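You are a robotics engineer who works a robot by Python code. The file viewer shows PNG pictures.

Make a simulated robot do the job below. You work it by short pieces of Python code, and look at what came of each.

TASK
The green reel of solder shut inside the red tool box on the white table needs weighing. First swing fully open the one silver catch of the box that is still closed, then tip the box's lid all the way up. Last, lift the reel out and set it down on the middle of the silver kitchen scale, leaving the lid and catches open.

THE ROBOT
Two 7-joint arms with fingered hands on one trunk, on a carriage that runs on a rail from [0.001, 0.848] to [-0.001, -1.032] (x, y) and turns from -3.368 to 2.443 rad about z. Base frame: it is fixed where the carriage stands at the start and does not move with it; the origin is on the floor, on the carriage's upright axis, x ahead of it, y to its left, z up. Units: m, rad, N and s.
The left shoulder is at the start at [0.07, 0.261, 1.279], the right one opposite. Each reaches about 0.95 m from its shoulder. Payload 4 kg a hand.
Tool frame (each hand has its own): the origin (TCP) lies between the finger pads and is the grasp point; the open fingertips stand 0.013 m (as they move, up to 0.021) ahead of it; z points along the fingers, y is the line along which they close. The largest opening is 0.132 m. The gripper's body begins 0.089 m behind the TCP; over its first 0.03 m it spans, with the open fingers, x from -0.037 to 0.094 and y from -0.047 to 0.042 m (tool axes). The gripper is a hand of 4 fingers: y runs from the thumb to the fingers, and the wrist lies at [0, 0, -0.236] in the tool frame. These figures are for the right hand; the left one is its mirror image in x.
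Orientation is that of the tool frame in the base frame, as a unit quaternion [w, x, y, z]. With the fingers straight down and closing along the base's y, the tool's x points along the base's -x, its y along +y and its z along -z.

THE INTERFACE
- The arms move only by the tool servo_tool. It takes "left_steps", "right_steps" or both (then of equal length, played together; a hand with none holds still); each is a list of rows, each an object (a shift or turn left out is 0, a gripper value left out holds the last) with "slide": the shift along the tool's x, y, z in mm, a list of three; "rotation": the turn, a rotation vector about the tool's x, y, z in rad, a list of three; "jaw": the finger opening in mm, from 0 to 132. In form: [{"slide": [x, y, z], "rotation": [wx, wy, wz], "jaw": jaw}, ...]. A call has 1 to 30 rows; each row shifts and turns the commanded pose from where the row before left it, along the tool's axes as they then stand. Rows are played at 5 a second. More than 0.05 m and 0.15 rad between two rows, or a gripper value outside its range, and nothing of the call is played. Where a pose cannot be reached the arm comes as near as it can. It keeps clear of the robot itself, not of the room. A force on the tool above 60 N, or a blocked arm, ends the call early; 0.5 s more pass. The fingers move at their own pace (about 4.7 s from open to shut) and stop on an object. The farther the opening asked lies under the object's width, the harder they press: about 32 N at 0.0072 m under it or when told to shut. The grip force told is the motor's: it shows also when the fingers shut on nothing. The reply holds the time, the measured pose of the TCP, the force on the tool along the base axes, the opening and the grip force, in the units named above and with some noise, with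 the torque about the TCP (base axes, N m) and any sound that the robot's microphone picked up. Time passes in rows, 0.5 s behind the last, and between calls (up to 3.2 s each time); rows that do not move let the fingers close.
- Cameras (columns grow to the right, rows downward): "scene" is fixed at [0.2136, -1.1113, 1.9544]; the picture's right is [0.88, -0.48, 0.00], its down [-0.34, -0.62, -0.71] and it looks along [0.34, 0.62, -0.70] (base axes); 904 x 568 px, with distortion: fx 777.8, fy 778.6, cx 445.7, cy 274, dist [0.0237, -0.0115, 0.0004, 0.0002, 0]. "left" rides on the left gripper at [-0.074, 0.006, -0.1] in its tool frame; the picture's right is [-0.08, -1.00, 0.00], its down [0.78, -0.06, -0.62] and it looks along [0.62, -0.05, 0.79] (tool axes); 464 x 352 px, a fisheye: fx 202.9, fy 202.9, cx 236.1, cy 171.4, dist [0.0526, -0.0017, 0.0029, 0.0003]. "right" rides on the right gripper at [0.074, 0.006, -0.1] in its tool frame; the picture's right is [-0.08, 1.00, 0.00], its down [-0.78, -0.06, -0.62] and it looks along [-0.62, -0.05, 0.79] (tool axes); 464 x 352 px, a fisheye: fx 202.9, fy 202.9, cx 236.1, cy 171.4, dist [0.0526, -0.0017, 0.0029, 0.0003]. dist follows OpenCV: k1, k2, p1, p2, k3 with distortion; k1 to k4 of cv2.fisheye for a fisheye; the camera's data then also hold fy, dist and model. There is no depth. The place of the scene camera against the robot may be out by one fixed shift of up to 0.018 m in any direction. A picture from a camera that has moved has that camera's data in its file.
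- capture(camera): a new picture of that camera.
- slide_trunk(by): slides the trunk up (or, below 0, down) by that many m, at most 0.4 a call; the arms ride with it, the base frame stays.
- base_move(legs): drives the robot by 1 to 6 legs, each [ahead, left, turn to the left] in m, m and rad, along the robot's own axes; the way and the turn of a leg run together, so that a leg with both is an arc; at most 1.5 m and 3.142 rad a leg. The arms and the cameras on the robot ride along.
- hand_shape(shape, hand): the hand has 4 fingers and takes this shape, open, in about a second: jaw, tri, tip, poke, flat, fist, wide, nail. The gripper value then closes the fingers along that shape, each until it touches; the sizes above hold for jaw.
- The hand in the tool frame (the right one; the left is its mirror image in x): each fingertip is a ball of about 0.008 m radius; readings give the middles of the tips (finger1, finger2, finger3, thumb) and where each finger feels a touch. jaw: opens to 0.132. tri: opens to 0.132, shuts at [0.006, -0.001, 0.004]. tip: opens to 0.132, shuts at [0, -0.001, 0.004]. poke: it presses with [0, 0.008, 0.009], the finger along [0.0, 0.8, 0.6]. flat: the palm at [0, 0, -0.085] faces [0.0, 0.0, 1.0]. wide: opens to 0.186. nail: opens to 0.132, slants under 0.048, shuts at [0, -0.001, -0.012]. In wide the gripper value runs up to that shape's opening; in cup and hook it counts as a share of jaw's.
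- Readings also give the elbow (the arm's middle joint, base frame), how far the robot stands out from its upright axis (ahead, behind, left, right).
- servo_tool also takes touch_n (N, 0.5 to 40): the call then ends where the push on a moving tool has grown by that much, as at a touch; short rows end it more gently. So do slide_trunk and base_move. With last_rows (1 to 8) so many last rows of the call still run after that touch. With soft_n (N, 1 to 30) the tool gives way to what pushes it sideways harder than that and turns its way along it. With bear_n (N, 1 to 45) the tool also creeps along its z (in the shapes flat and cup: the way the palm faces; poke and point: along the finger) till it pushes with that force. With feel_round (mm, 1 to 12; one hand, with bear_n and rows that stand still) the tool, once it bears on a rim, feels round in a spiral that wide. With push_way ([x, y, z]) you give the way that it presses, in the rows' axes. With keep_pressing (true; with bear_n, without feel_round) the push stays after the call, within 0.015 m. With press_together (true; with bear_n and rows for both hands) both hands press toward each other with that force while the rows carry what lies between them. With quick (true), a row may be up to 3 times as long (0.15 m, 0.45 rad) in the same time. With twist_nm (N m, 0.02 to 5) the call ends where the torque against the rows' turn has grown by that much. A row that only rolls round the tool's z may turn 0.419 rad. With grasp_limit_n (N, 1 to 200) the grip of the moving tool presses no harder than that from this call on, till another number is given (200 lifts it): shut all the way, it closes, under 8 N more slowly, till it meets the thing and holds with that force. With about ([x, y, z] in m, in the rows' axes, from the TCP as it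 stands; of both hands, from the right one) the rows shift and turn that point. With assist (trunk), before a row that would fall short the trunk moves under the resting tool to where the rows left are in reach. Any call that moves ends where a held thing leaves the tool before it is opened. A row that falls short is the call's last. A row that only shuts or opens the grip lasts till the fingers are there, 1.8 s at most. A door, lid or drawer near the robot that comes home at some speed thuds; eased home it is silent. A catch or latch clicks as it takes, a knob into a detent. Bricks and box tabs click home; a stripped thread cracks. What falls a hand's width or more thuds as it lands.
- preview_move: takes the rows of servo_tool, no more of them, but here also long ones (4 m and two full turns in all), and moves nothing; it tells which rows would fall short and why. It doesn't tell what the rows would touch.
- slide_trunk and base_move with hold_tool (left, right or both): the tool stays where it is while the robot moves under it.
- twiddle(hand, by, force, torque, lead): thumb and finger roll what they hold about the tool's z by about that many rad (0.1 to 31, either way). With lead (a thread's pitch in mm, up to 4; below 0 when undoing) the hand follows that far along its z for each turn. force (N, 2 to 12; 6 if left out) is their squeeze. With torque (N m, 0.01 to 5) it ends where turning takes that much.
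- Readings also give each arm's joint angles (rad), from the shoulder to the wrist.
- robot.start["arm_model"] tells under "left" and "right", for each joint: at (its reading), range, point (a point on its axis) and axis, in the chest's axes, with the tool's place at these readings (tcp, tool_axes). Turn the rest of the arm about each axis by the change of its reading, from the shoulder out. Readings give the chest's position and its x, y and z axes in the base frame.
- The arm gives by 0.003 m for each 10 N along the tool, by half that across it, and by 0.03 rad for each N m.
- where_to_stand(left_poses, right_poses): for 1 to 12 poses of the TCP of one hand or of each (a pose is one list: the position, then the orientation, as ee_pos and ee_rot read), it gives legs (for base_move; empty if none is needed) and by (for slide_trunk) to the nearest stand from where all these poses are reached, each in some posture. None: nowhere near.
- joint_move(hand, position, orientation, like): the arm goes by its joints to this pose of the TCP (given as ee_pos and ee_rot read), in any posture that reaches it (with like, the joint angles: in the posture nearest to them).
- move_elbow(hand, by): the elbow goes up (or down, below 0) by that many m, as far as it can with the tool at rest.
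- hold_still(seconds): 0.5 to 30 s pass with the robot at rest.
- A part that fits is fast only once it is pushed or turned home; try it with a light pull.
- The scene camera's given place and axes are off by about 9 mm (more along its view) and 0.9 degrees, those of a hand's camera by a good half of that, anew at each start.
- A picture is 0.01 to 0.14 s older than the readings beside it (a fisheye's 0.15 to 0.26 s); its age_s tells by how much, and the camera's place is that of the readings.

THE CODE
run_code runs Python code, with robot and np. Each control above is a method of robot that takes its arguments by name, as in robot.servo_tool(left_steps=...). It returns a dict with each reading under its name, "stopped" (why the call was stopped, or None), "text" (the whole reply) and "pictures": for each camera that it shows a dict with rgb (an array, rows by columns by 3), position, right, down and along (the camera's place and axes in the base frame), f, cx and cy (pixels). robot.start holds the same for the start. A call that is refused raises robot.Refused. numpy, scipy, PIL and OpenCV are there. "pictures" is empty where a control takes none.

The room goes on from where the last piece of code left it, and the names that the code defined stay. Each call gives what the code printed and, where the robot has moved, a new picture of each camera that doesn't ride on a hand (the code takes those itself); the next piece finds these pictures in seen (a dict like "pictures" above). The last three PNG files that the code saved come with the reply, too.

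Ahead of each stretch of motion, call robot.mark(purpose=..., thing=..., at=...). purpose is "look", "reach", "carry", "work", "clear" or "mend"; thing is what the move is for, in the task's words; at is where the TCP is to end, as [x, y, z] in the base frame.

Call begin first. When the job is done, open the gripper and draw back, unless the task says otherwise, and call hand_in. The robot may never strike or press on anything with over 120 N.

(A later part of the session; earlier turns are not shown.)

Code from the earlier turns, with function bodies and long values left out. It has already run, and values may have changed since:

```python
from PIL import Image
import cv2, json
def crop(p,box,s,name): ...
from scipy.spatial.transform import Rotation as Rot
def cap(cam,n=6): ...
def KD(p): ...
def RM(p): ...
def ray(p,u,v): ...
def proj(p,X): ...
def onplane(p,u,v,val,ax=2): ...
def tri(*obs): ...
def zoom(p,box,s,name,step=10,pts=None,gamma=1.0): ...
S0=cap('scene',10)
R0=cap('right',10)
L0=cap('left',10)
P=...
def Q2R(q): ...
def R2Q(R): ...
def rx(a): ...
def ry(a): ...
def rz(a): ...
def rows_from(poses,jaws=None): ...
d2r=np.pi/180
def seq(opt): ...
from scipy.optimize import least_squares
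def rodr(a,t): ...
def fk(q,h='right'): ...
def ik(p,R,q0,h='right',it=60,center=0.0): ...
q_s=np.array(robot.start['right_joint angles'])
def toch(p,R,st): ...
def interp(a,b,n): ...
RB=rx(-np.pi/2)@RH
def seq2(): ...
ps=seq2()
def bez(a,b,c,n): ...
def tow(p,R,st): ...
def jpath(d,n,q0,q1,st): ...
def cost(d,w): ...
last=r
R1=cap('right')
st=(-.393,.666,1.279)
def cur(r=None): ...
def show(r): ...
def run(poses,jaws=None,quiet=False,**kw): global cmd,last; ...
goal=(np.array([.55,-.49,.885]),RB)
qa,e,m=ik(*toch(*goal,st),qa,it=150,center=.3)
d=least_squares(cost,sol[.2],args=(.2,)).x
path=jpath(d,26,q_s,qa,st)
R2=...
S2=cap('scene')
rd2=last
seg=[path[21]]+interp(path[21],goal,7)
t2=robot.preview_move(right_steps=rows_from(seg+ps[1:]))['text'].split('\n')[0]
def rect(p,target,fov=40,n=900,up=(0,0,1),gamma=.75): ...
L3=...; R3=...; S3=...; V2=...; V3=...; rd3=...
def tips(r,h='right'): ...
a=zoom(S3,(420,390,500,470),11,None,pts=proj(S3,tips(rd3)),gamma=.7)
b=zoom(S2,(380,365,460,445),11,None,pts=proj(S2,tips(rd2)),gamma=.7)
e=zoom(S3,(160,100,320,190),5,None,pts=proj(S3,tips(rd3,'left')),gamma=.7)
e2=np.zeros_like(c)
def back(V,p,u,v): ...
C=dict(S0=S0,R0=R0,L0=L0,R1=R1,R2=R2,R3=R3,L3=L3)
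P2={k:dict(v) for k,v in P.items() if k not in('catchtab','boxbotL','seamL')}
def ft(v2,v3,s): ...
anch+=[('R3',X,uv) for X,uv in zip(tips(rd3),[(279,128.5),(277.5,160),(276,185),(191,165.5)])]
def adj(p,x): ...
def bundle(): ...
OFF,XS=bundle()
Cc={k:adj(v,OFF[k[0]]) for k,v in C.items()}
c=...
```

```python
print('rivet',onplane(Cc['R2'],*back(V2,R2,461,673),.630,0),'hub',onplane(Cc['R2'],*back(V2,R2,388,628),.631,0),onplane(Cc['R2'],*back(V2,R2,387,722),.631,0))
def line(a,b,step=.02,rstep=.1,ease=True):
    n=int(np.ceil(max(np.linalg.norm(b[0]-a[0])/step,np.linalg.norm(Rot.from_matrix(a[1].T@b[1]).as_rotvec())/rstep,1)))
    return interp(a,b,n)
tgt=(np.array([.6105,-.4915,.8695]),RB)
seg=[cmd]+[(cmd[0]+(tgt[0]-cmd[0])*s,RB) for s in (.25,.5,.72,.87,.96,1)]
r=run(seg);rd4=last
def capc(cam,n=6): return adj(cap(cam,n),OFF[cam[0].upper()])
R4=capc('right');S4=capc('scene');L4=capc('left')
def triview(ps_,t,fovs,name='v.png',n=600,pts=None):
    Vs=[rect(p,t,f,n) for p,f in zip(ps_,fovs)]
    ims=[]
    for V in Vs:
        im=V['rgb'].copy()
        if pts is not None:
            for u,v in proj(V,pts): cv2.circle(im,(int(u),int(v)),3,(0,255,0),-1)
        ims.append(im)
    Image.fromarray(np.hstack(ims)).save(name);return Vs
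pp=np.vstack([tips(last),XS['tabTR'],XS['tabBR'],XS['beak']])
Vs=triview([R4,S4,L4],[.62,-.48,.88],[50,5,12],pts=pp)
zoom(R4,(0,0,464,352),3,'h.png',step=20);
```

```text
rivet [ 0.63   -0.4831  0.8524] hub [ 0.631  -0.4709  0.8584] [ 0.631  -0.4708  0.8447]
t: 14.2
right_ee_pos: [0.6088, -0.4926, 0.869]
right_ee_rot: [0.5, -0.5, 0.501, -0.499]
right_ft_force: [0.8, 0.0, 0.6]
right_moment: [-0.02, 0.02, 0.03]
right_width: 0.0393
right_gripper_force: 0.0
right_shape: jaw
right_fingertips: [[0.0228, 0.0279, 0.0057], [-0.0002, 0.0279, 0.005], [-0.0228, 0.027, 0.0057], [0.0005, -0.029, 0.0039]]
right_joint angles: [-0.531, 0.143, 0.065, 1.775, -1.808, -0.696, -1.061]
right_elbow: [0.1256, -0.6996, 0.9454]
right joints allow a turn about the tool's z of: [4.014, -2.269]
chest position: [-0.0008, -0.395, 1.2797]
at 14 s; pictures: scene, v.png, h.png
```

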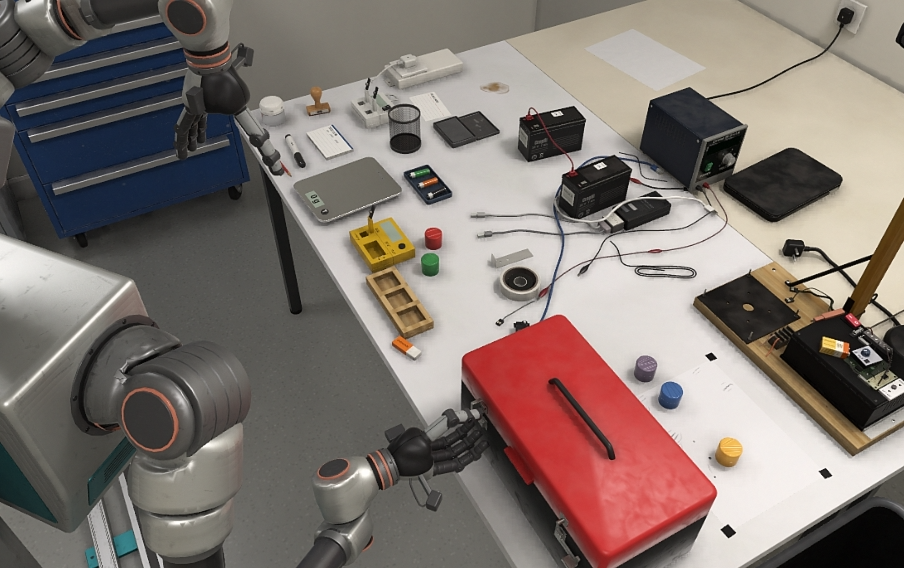

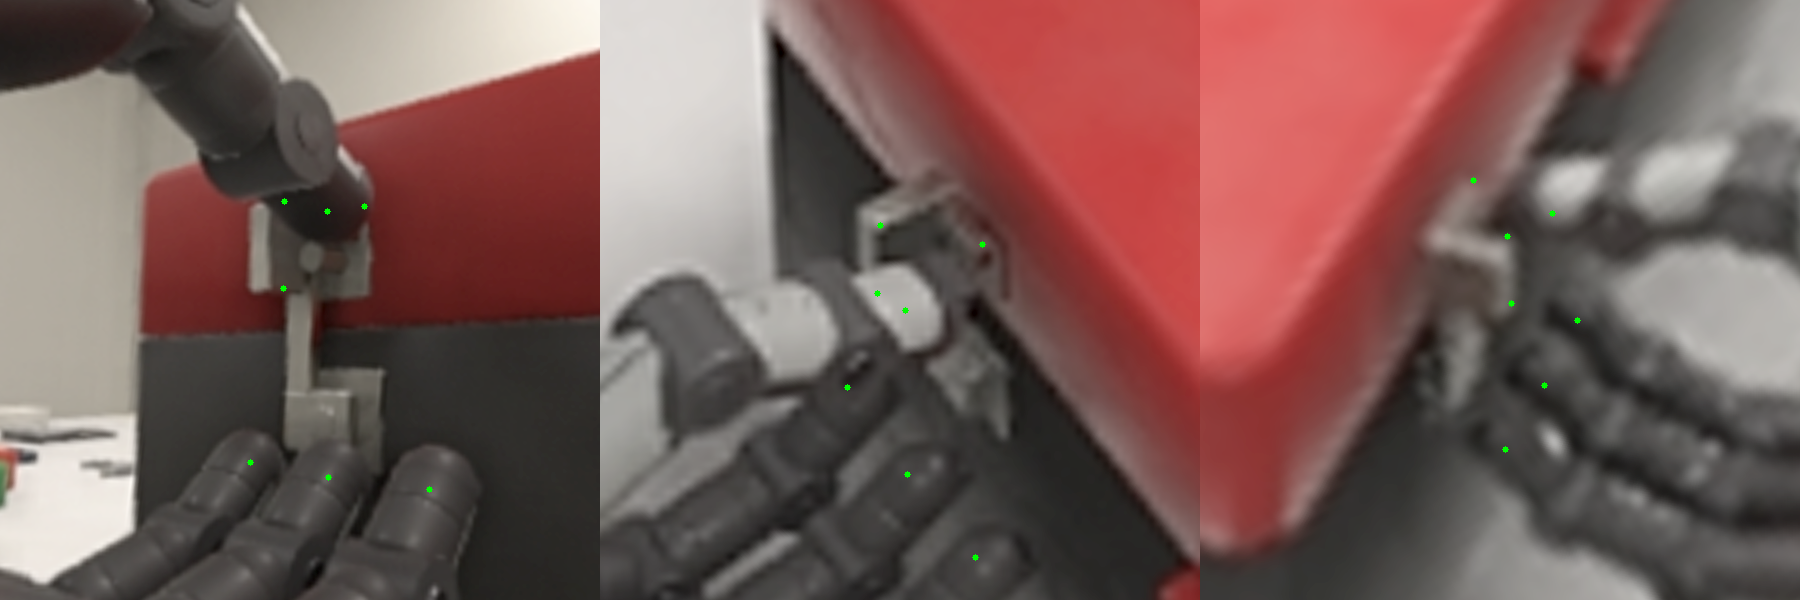

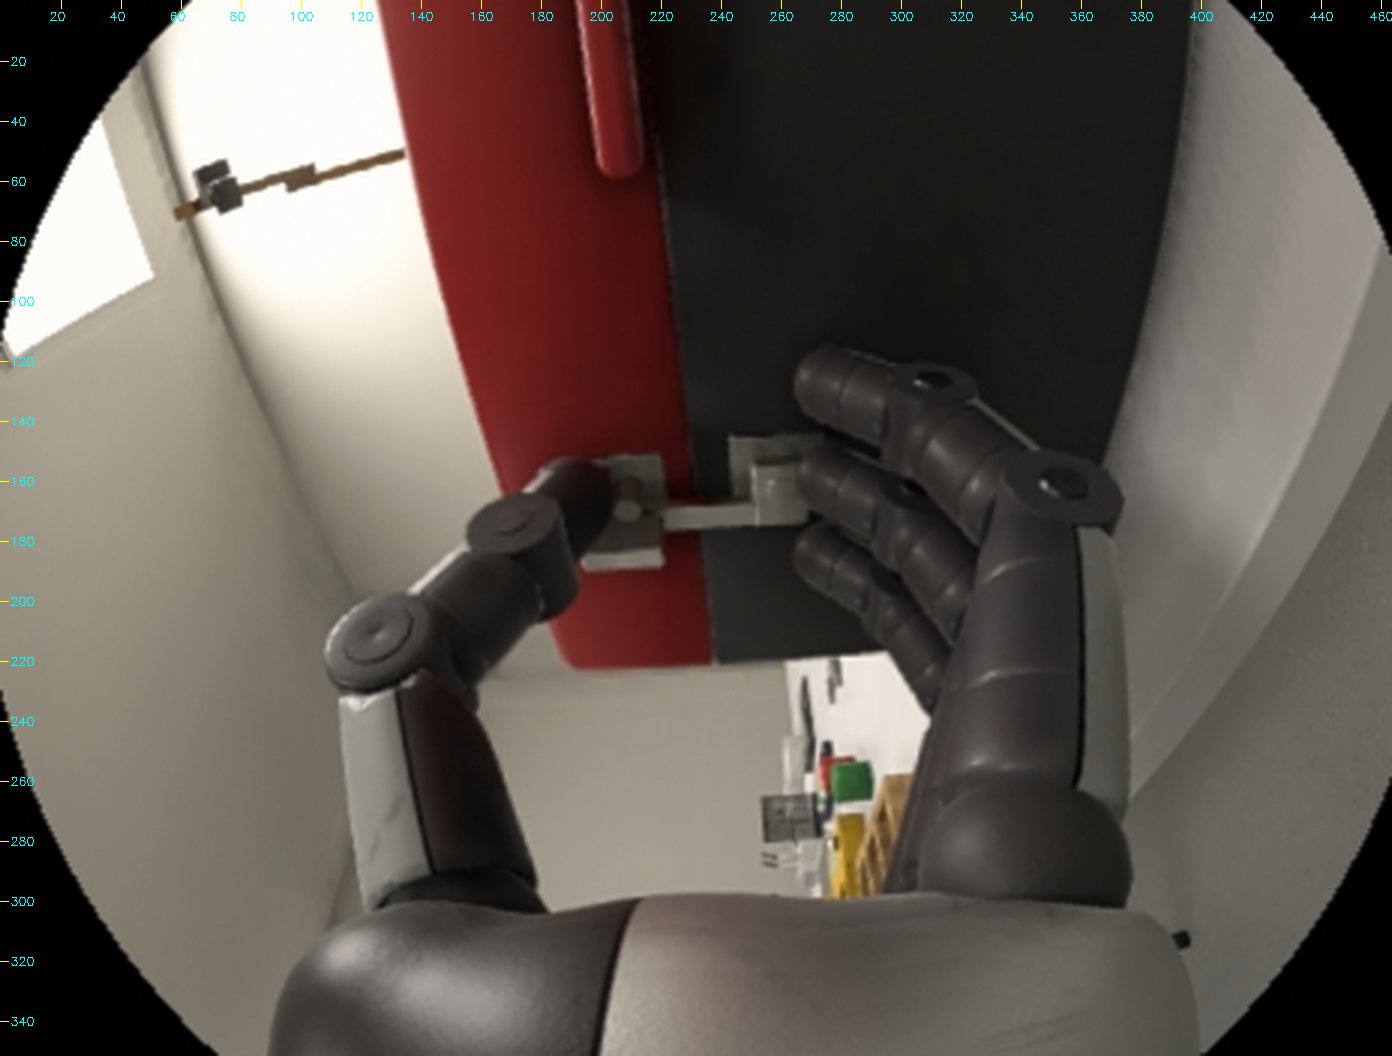

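```python
Sc=Cc['S0']
a=onplane(Sc,553.3,533.8,.6315,0);b=onplane(Sc,567.8,554.3,.6315,0);print('open arm',a,b,np.degrees(np.arctan2(-(b-a)[1],(b-a)[2])))
print(onplane(Sc,560.7,558.7,.617,0),onplane(Sc,558,534,.63,0),onplane(Sc,557.8,522.5,.627,0))
piv=np.array([0,-.4825,.852])
def cpose(a,x,rad=.045):
    th=piv+rx(-a*d2r)@np.array([0,-.004,rad]);return (np.array([x,th[1]+.0005,th[2]-.029]),RB)
c0=(cur()[0],RB)
seg=[c0,(np.array([.612,-.491,.869]),RB),(np.array([.6145,-.489,.869]),RB),cpose(0,.6155,.046)]+[cpose(a,.6155,.046-a/20000) for a in (3,6,10,15,21,28,35,42)]
r=run(seg,touch_n=10)
R5=capc('right');S5=capc('scene');L5=capc('left')
Vs=triview([R5,S5,L5],[.62,-.47,.875],[50,5,12],pts=np.vstack([tips(last),XS['bplateT']]))
```

```text
open arm [ 0.6315 -0.6975  0.8318] [ 0.6315 -0.7349  0.8334] 87.43074813106762
[ 0.617  -0.7367  0.8374] [ 0.63   -0.7085  0.8519] [ 0.627  -0.7062  0.8862]
t: 16.9
right_ee_pos: [0.6166, -0.4542, 0.8598]
right_ee_rot: [-0.501, 0.499, -0.499, 0.502]
right_ft_force: [-1.3, 2.2, 4.6]
right_moment: [-0.1, -0.15, 0.03]
right_width: 0.0426
right_gripper_force: 0.1
right_shape: jaw
right_fingertips: [[0.0228, 0.0279, 0.0057], [-0.0002, 0.0279, 0.005], [-0.0228, 0.027, 0.0057], [0.0004, -0.033, 0.0043]]
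right_touch: [-, -, -, [0.0027, -0.0357, 0.0131]]
right_joint angles: [-0.445, 0.103, 0.023, 1.707, -1.84, -0.717, -1.089]
right_elbow: [0.1362, -0.6672, 0.9332]
right joints allow a turn about the tool's z of: [4.014, -2.094]
chest position: [-0.0014, -0.3944, 1.28]
at 17 s; pictures: scene, v.png
```

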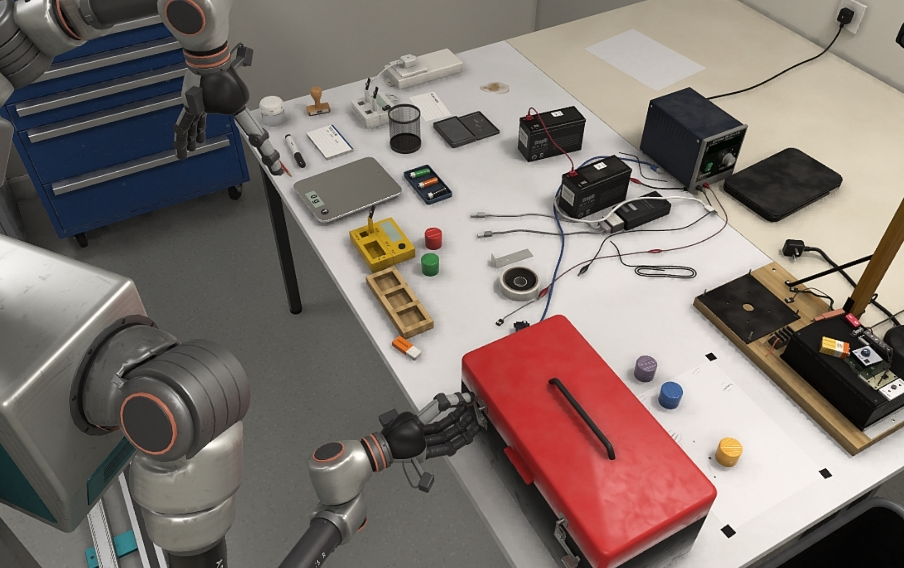

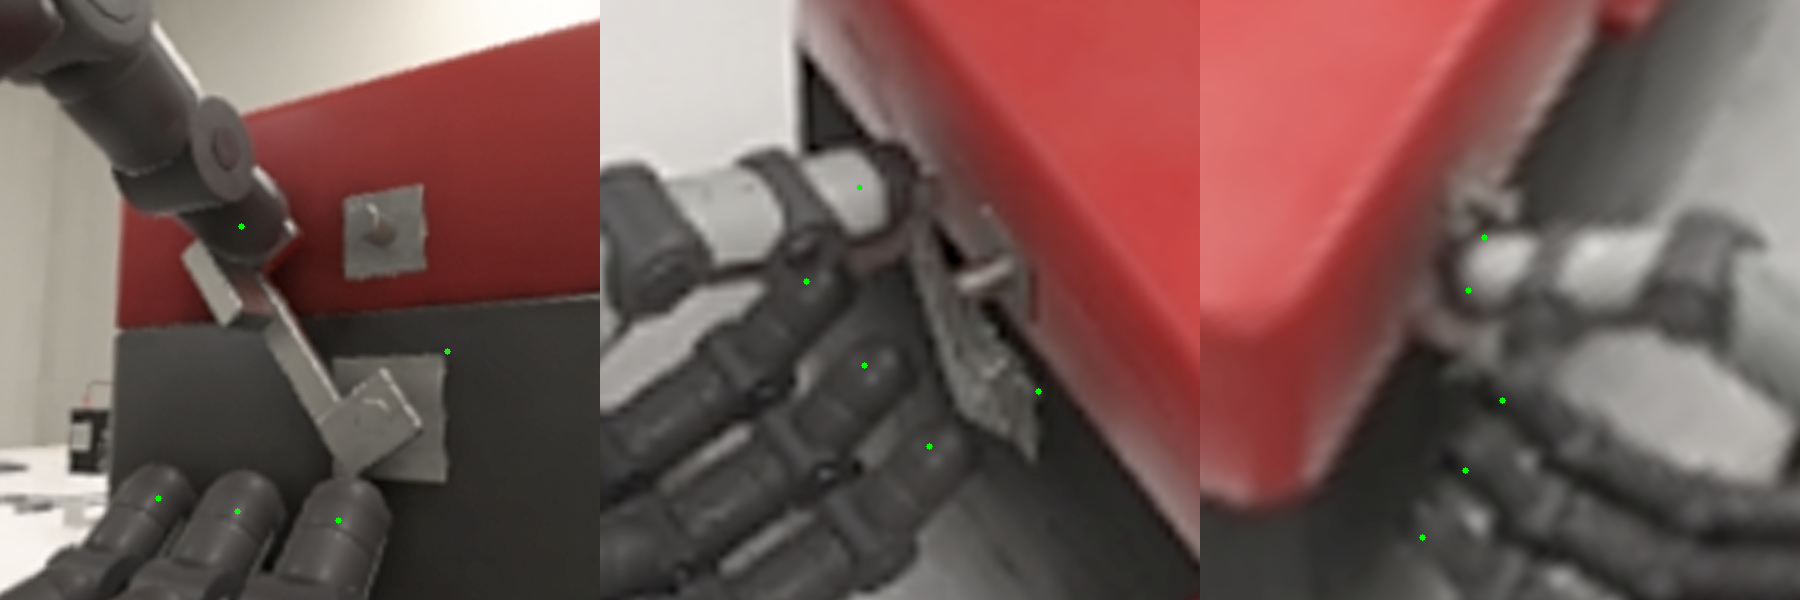

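```python
seg=[cmd]+[cpose(a,.6138,.044) for a in (46,54,62,70,78,85,90,94,97)]
r=run(seg,touch_n=7)
R6=capc('right');S6=capc('scene');L6=capc('left')
Vs=triview([R6,S6,L6],[.62,-.46,.865],[50,5,12],pts=np.vstack([tips(last),XS['bplateT']]))
```

```text
t: 19.4
right_ee_pos: [0.6154, -0.4375, 0.8224]
right_ee_rot: [-0.5, 0.499, -0.499, 0.502]
right_ft_force: [-2.0, -0.3, 1.5]
right_moment: [-0.03, -0.09, 0.03]
right_width: 0.0406
right_gripper_force: 0.1
right_shape: jaw
right_fingertips: [[0.0228, 0.0279, 0.0057], [-0.0002, 0.0279, 0.005], [-0.0228, 0.027, 0.0057], [0.0, -0.0309, 0.0038]]
right_touch: [-, -, -, [-0.002, -0.0317, 0.012]]
right_joint angles: [-0.391, 0.108, -0.026, 1.566, -1.911, -0.785, -0.986]
right_elbow: [0.1518, -0.6578, 0.928]
right joints allow a turn about the tool's z of: [4.014, -2.269]
chest position: [-0.0012, -0.3948, 1.2799]
at 19 s; pictures: scene, v.png
```

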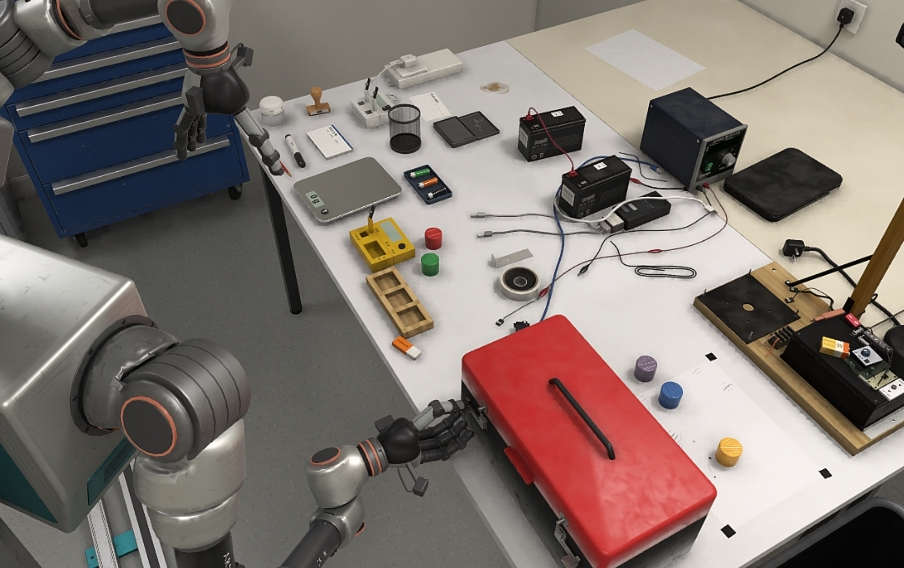

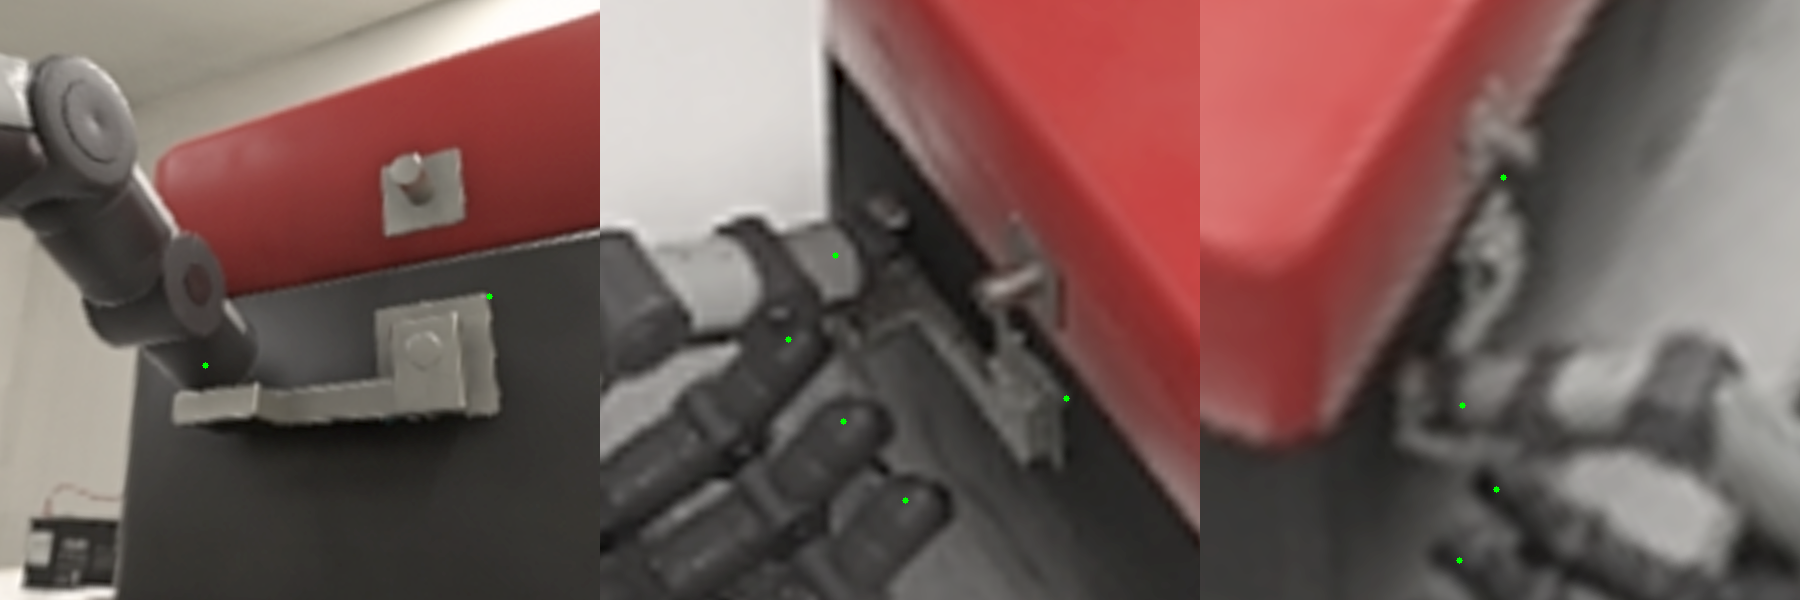

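```python
V=Vs[0];a=onplane(V,465,408,.628,0);b=onplane(V,275,420,.628,0);print(a,b,np.degrees(np.arctan2((b-a)[1],(b-a)[2])))
seg=[cmd]+[cpose(a,.613,.0435) for a in (99,101,103,105,107)]
r=run(seg,touch_n=4.5)
R7=capc('right');S7=capc('scene');L7=capc('left')
Vs=triview([R7,S7,L7],[.62,-.46,.865],[50,5,12],pts=np.vstack([tips(last),XS['bplateT'],a,b]))
```

```text
[ 0.628  -0.4905  0.841 ] [ 0.628  -0.4498  0.842 ] 88.5573582991662
t: 20.8
right_ee_pos: [0.6144, -0.4382, 0.8221]
right_ee_rot: [-0.501, 0.498, -0.5, 0.501]
right_ft_force: [-0.1, 0.1, 4.9]
right_moment: [-0.02, -0.04, -0.03]
right_width: 0.0396
right_gripper_force: 0.1
right_shape: jaw
right_fingertips: [[0.0228, 0.0279, 0.0057], [-0.0002, 0.0279, 0.005], [-0.0228, 0.027, 0.0057], [0.0, -0.0309, 0.0038]]
right_touch: [-, -, -, [-0.0003, -0.0237, 0.0034]]
right_joint angles: [-0.391, 0.11, -0.028, 1.562, -1.911, -0.787, -0.983]
right_elbow: [0.1521, -0.6569, 0.9231]
right joints allow a turn about the tool's z of: [4.014, -2.269]
chest position: [-0.0014, -0.3948, 1.2799]
stopped in row 4 (right hand): the force on the tool changed by as much as was asked; the commanded pose now lies on the row's line, as far along as the tool got
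at 21 s; pictures: scene, v.png
```

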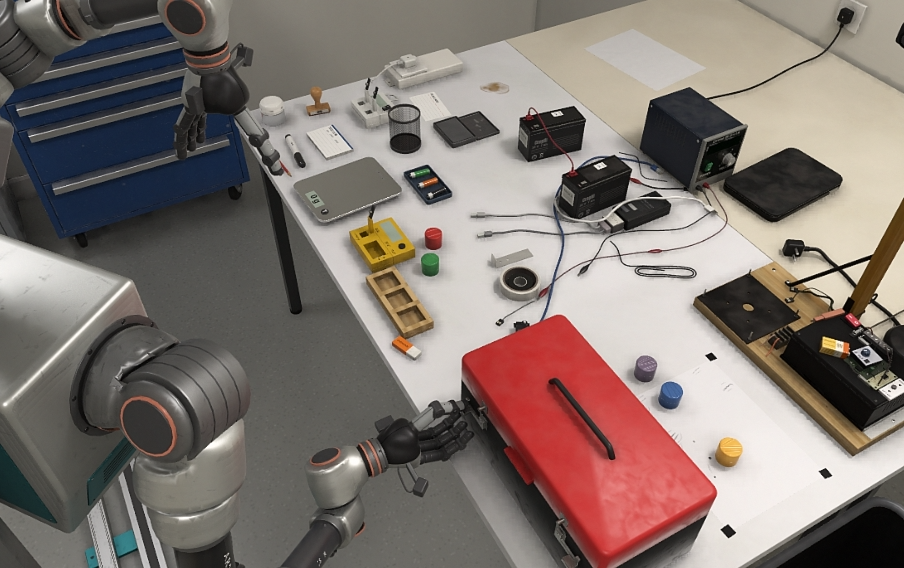

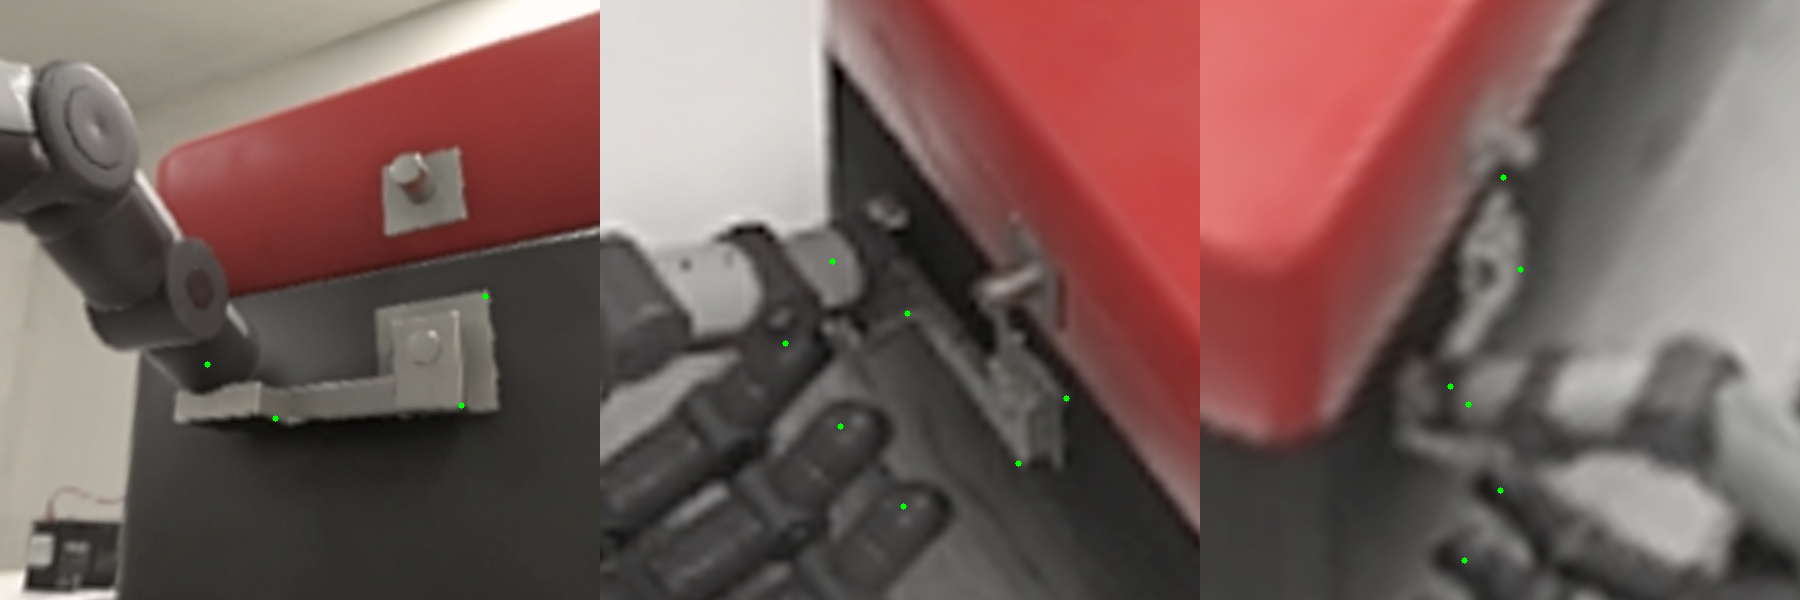

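```python
robot.mark(purpose='reach',thing="lip of the tool box's lid",at=[.62,-.595,.881])
def cbez(p0,p1,p2,p3,n,Ra,Rb=None):
    s=np.arange(n+1)/n; s=.5*(s+(3*s**2-2*s**3)); Rb=Ra if Rb is None else Rb
    rv=Rot.from_matrix(Ra.T@Rb).as_rotvec();p0,p1,p2,p3=map(np.array,(p0,p1,p2,p3))
    return [((1-t)**3*p0+3*t*(1-t)**2*p1+3*t*t*(1-t)*p2+t**3*p3,Ra@Rot.from_rotvec(rv*t).as_matrix()) for t in s]
c0=cur()[0]
seg=[(c0,RB),(c0+[-.006,0,.003],RB)]+cbez(c0+[-.018,0,.005],[.57,-.44,.83],[.57,-.595,.881],[.597,-.595,.881],9,RB)
print(robot.preview_move(right_steps=rows_from(seg))['text'].split('\n')[0])
r=run(seg,[None]*4+[26]*7);rd8=last
R8=capc('right');S8=capc('scene');L8=capc('left')
Vs=triview([R8,S8,L8],[.625,-.595,.88],[60,7,12],pts=np.vstack([tips(last),XS['lipL'],XS['lipR']]))
Vl=triview([R4,R5,R7],[.63,-.565,.88],[30,30,30],name='w.png',pts=np.vstack([XS['lipL']]))
zoom(R8,(0,0,464,352),3,'h.png',step=20);
```

```text
every row is in reach
t: 23.9
right_ee_pos: [0.5961, -0.5943, 0.8778]
right_ee_rot: [0.499, -0.499, 0.502, -0.5]
right_ft_force: [-0.2, 0.2, -0.2]
right_moment: [0.03, 0.0, -0.03]
right_width: 0.0263
right_gripper_force: 0.0
right_shape: jaw
right_fingertips: [[0.0236, 0.0213, 0.0052], [0.0005, 0.0211, 0.0052], [-0.023, 0.0199, 0.0049], [-0.0001, -0.0226, 0.0029]]
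right_joint angles: [-0.75, 0.314, 0.159, 1.831, -1.768, -0.73, -0.855]
right_elbow: [0.117, -0.7836, 1.004]
right joints allow a turn about the tool's z of: [3.84, -2.967]
chest position: [-0.0002, -0.3947, 1.2797]
at 24 s; pictures: scene, v.png, w.png, h.png
```

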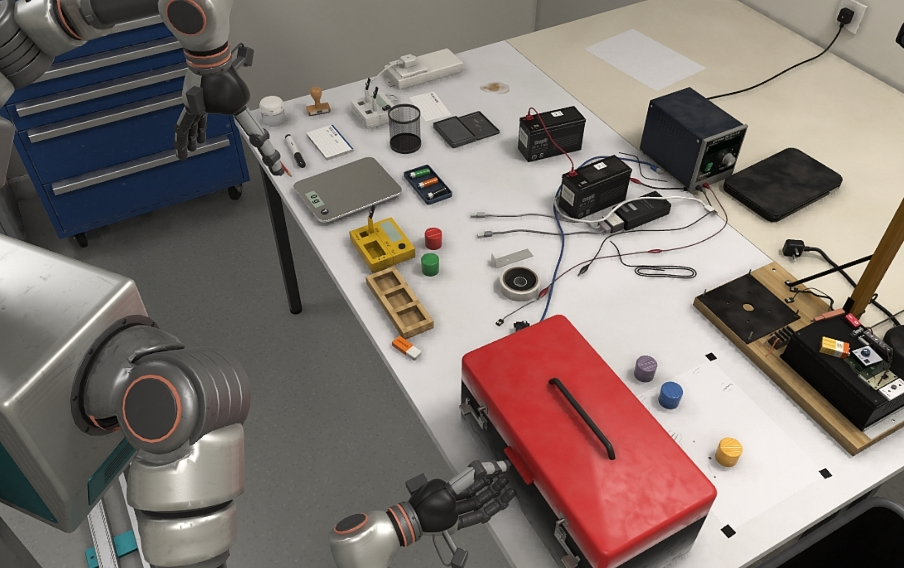

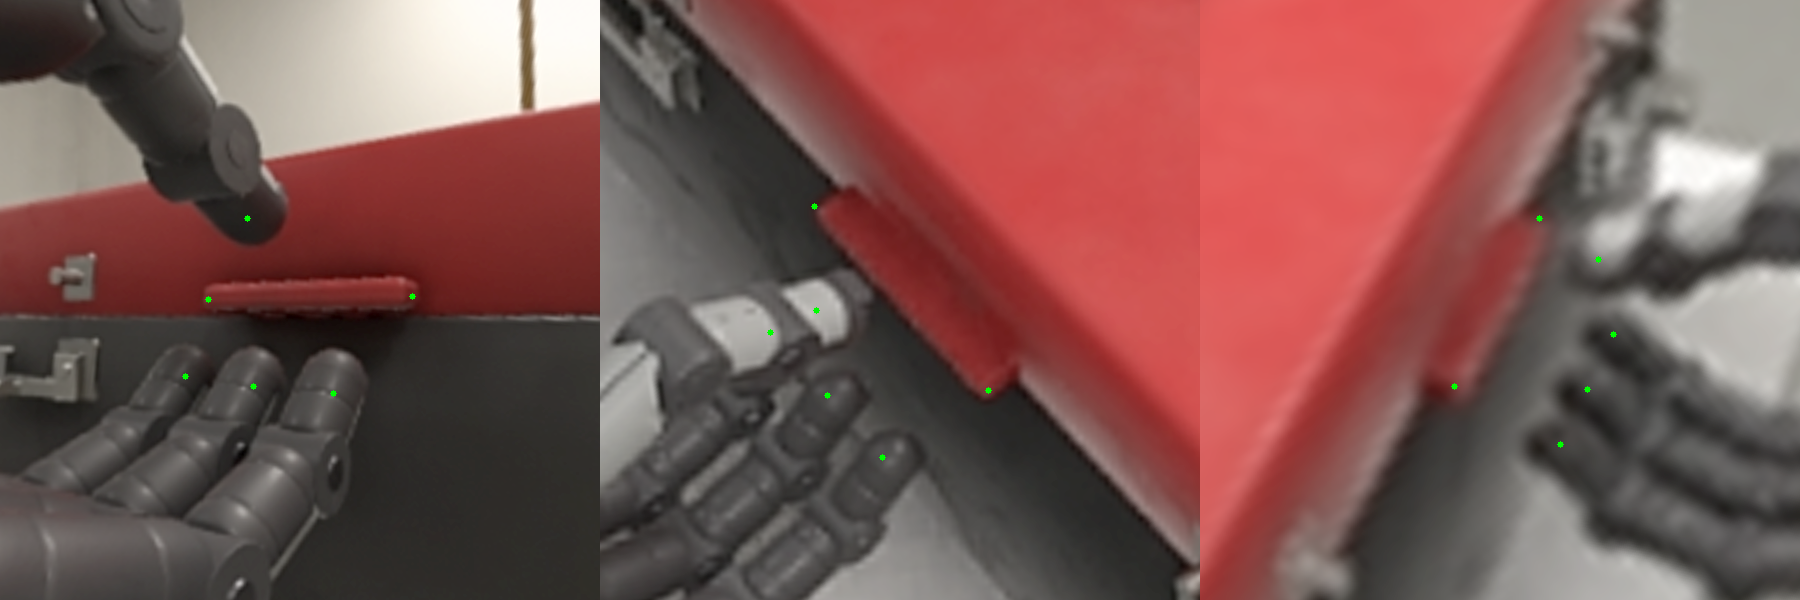

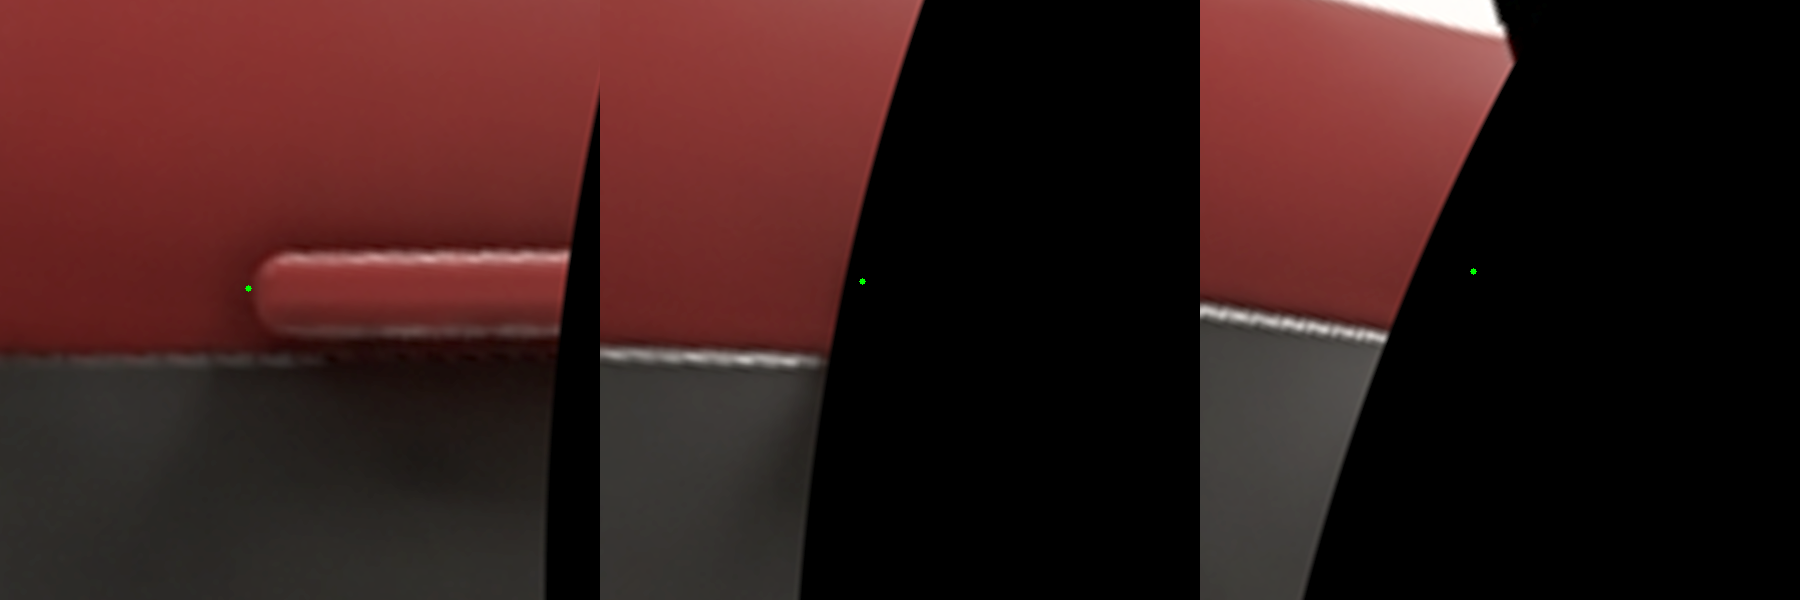

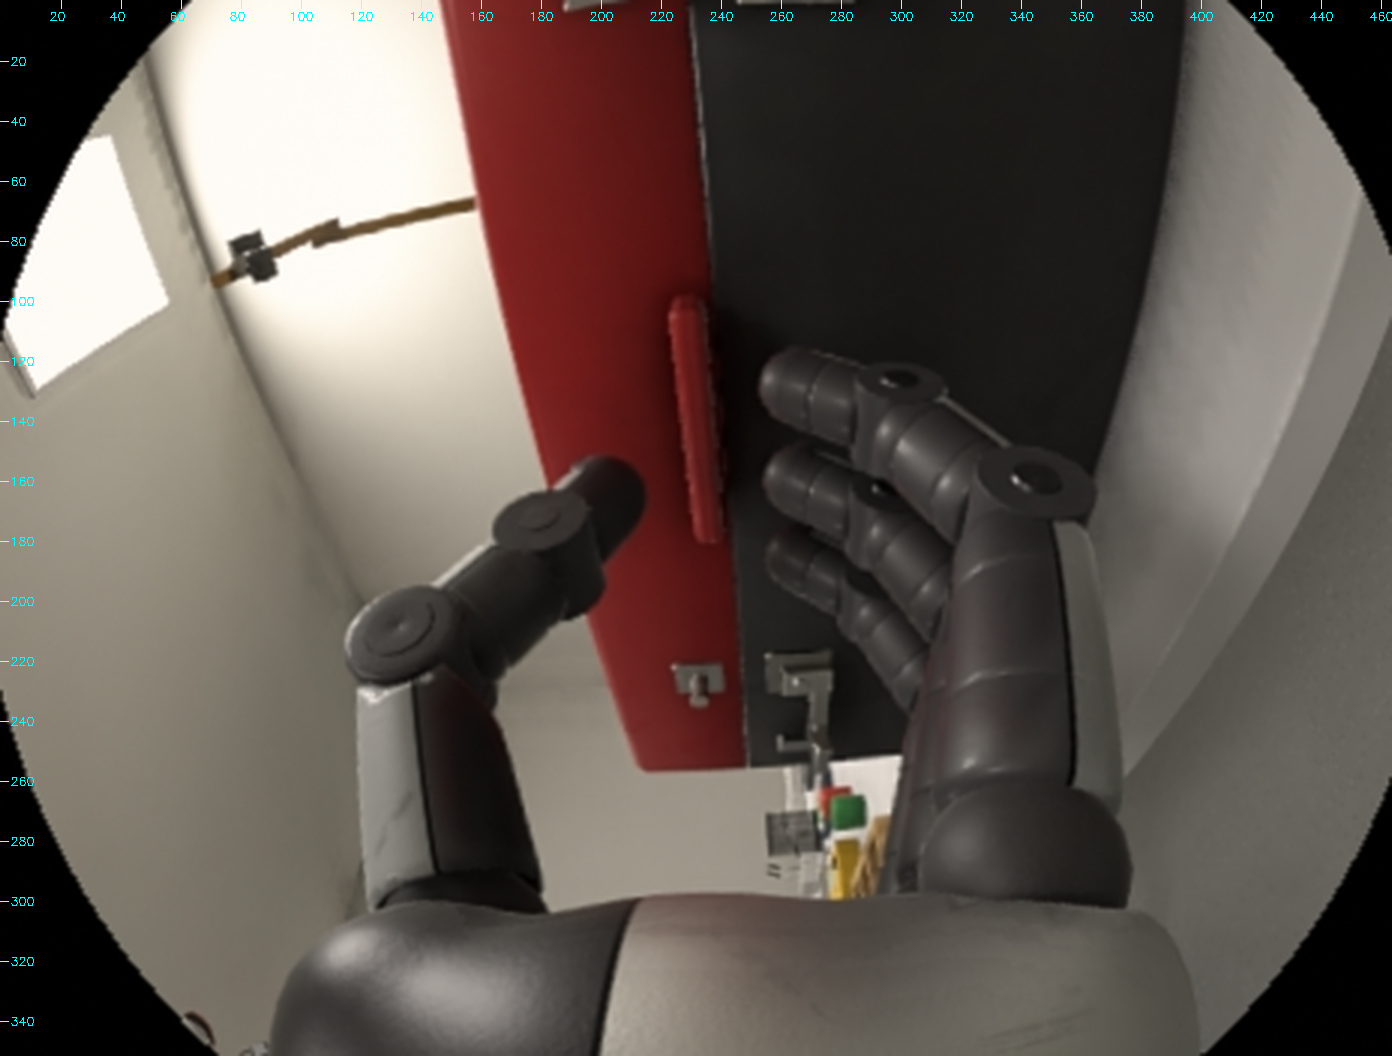

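```python
Lc=Cc['L3']
print('seam S',[onplane(Sc,u,v,.874) for u,v in [(461.5,380),(490,421),(540,495),(575,543),(705.5,516),(616,566.5)]])
print('seam L',[onplane(Lc,u,v,.874) for u,v in [(428.5,42.5),(383,81),(381,86),(405,143)]])
print('top back S',[onplane(Sc,u,v,.926) for u,v in [(570,323),(640,402.5),(710,481.5)]])
c0=cur()[0]
seg=[(c0,RB)]+[(np.array([x,-.595,.8805]),RB) for x in (.601,.606,.611,.615,.618,.620,.621,.622,.623,.624,.625,.626)]
r=run(seg,[18]*12,touch_n=2.5)
R9=capc('right');S9=capc('scene');L9=capc('left')
Vs=triview([R9,S9,L9],[.625,-.595,.88],[60,7,12],pts=np.vstack([tips(last),XS['lipL'],XS['lipR']]))
```

```text
seam S [array([ 0.6361, -0.4079,  0.874 ]), array([ 0.6358, -0.5024,  0.874 ]), array([ 0.6335, -0.6521,  0.874 ]), array([ 0.6354, -0.7395,  0.874 ]), array([ 0.829 , -0.7976,  0.874 ]), array([ 0.6658, -0.7955,  0.874 ])]
seam L [array([ 0.8345, -0.3978,  0.874 ]), array([ 0.65  , -0.3965,  0.874 ]), array([ 0.6381, -0.4045,  0.874 ]), array([ 0.6345, -0.6423,  0.874 ])]
top back S [array([ 0.842 , -0.4256,  0.926 ]), array([ 0.842, -0.616,  0.926]), array([ 0.8425, -0.7746,  0.926 ])]
t: 26.1
right_ee_pos: [0.6202, -0.5952, 0.8806]
right_ee_rot: [0.499, -0.499, 0.502, -0.5]
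right_ft_force: [-1.0, -0.2, -0.1]
right_moment: [-0.01, 0.02, -0.02]
right_width: 0.0176
right_gripper_force: 0.1
right_shape: jaw
right_fingertips: [[0.0231, 0.0173, 0.005], [0.0004, 0.0163, 0.0045], [-0.0225, 0.0174, 0.0052], [-0.0004, -0.0181, 0.0041]]
right_joint angles: [-0.705, 0.333, 0.18, 1.806, -1.731, -0.695, -0.878]
right_elbow: [0.1351, -0.7805, 0.9931]
right joints allow a turn about the tool's z of: [3.84, -2.967]
chest position: [-0.0003, -0.3947, 1.2797]
stopped in row 8 (right hand): the force on the tool changed by as much as was asked; the commanded pose now lies on the row's line, as far along as the tool got
at 26 s; pictures: scene, v.png
```

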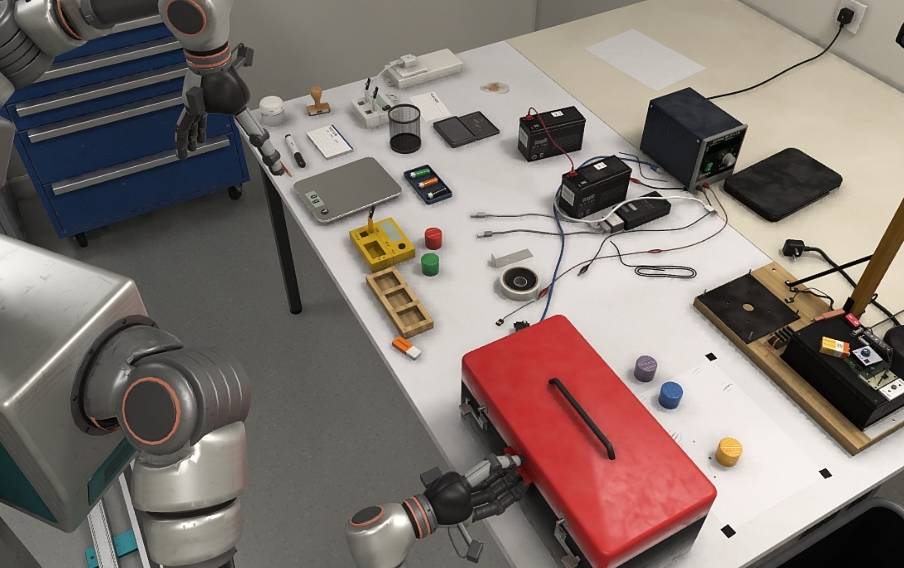

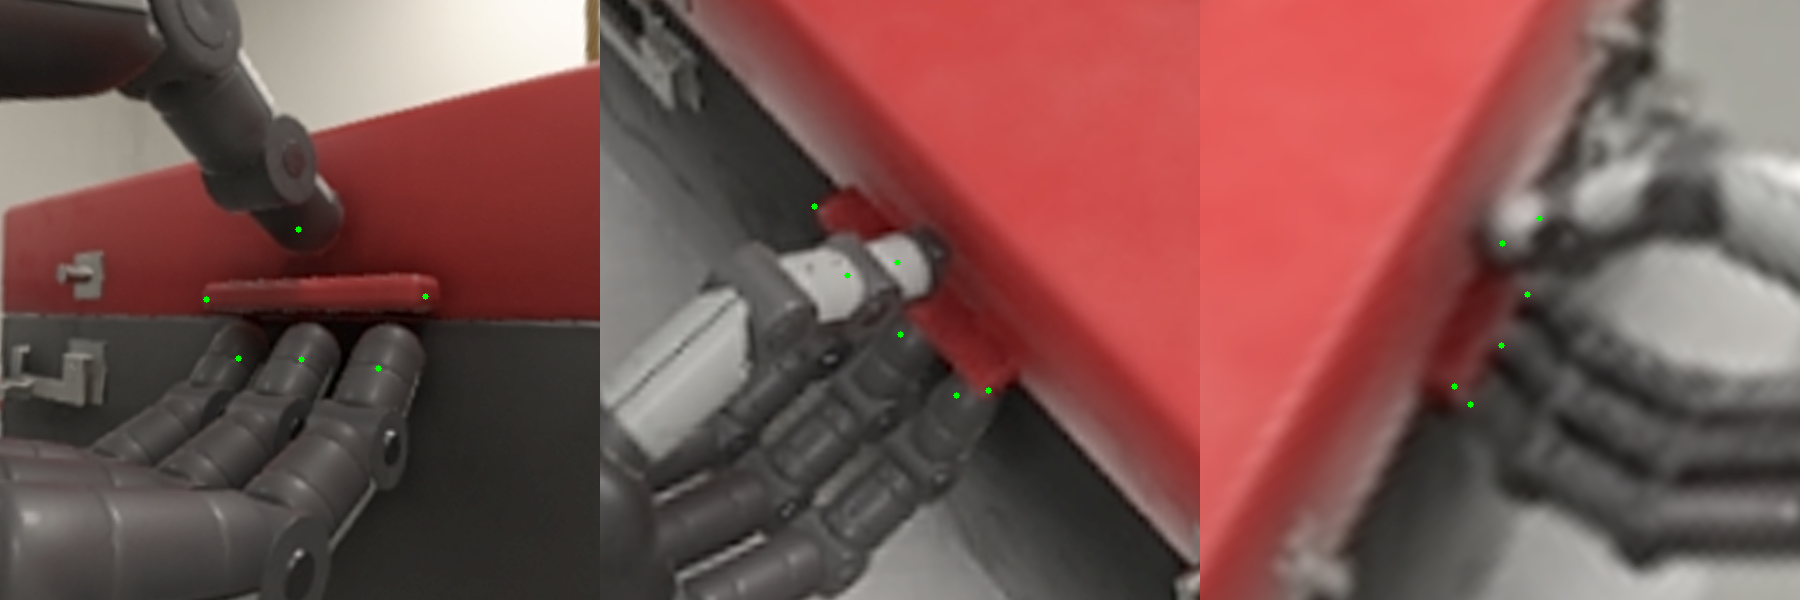

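```python
H=np.array([.842,-.595,.874]);g0=np.array([.6202,-.595,.8805])
thc=np.array([0,-.013,.004])
def lidpose(th,k=.88,dr=0):
    R=ry(k*th*d2r)@RB
    t=H+ry(th*d2r)@(g0+RB@thc-H+[dr,0,0])
    return (t-R@thc,R)
for k in (.88,.95):
    print(k,robot.preview_move(right_steps=rows_from([lidpose(t,k) for t in range(0,120,5)]))['text'].split('\n')[0])
robot.mark(purpose='work',thing="tool box's lid",at=lidpose(100)[0].tolist())
r=run([lidpose(0)]*4,[0,0,0],grasp_limit_n=7)
Ra=capc('right');Sa=capc('scene');La=capc('left')
Vs=triview([Ra,Sa,La],[.625,-.595,.88],[60,7,12],pts=np.vstack([tips(last),XS['lipL'],XS['lipR']]))
```

```text
0.88 right hand would fall short: row 22, 23 (row 22: joint 1 at its end (1 is at the shoulder); short by 0.018 m and 0.07 rad; no clear posture reaches the last pose from here; it does with the tool turned by [0.0, -0.524, 0.0] rad about the base axes; with assist the robot looks for a place from which the rows are in reach)
0.95 right hand would fall short: row 21, 22, 23 (row 21: joint 1 at its end (1 is at the shoulder); short by 0.014 m and 0.07 rad; no clear posture reaches the last pose from here; with assist the robot looks for a place from which the rows are in reach)
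t: 27.7
right_ee_pos: [0.6207, -0.5946, 0.8794]
right_ee_rot: [0.499, -0.499, 0.502, -0.5]
right_ft_force: [0.2, 0.0, -0.2]
right_mean force: [-0.72, 0.3, 0.01]
right_moment: [-0.02, 0.01, -0.04]
right_width: 0.0046
right_gripper_force: 6.5
right_shape: jaw
right_fingertips: [[0.0232, 0.0101, 0.0054], [-0.0001, 0.0112, 0.0048], [-0.0229, 0.0116, 0.0052], [-0.0005, -0.0106, 0.0026]]
right_touch: [[0.023, 0.0038, 0.005], [0.0004, 0.0049, 0.0051], [-0.0233, 0.005, 0.0056], [-0.0004, -0.004, 0.0046]]
right_joint angles: [-0.705, 0.333, 0.178, 1.805, -1.731, -0.695, -0.876]
right_elbow: [0.1351, -0.7805, 0.9931]
right joints allow a turn about the tool's z of: [3.84, -2.967]
chest position: [-0.0001, -0.3947, 1.2797]
at 28 s; pictures: scene, v.png
```

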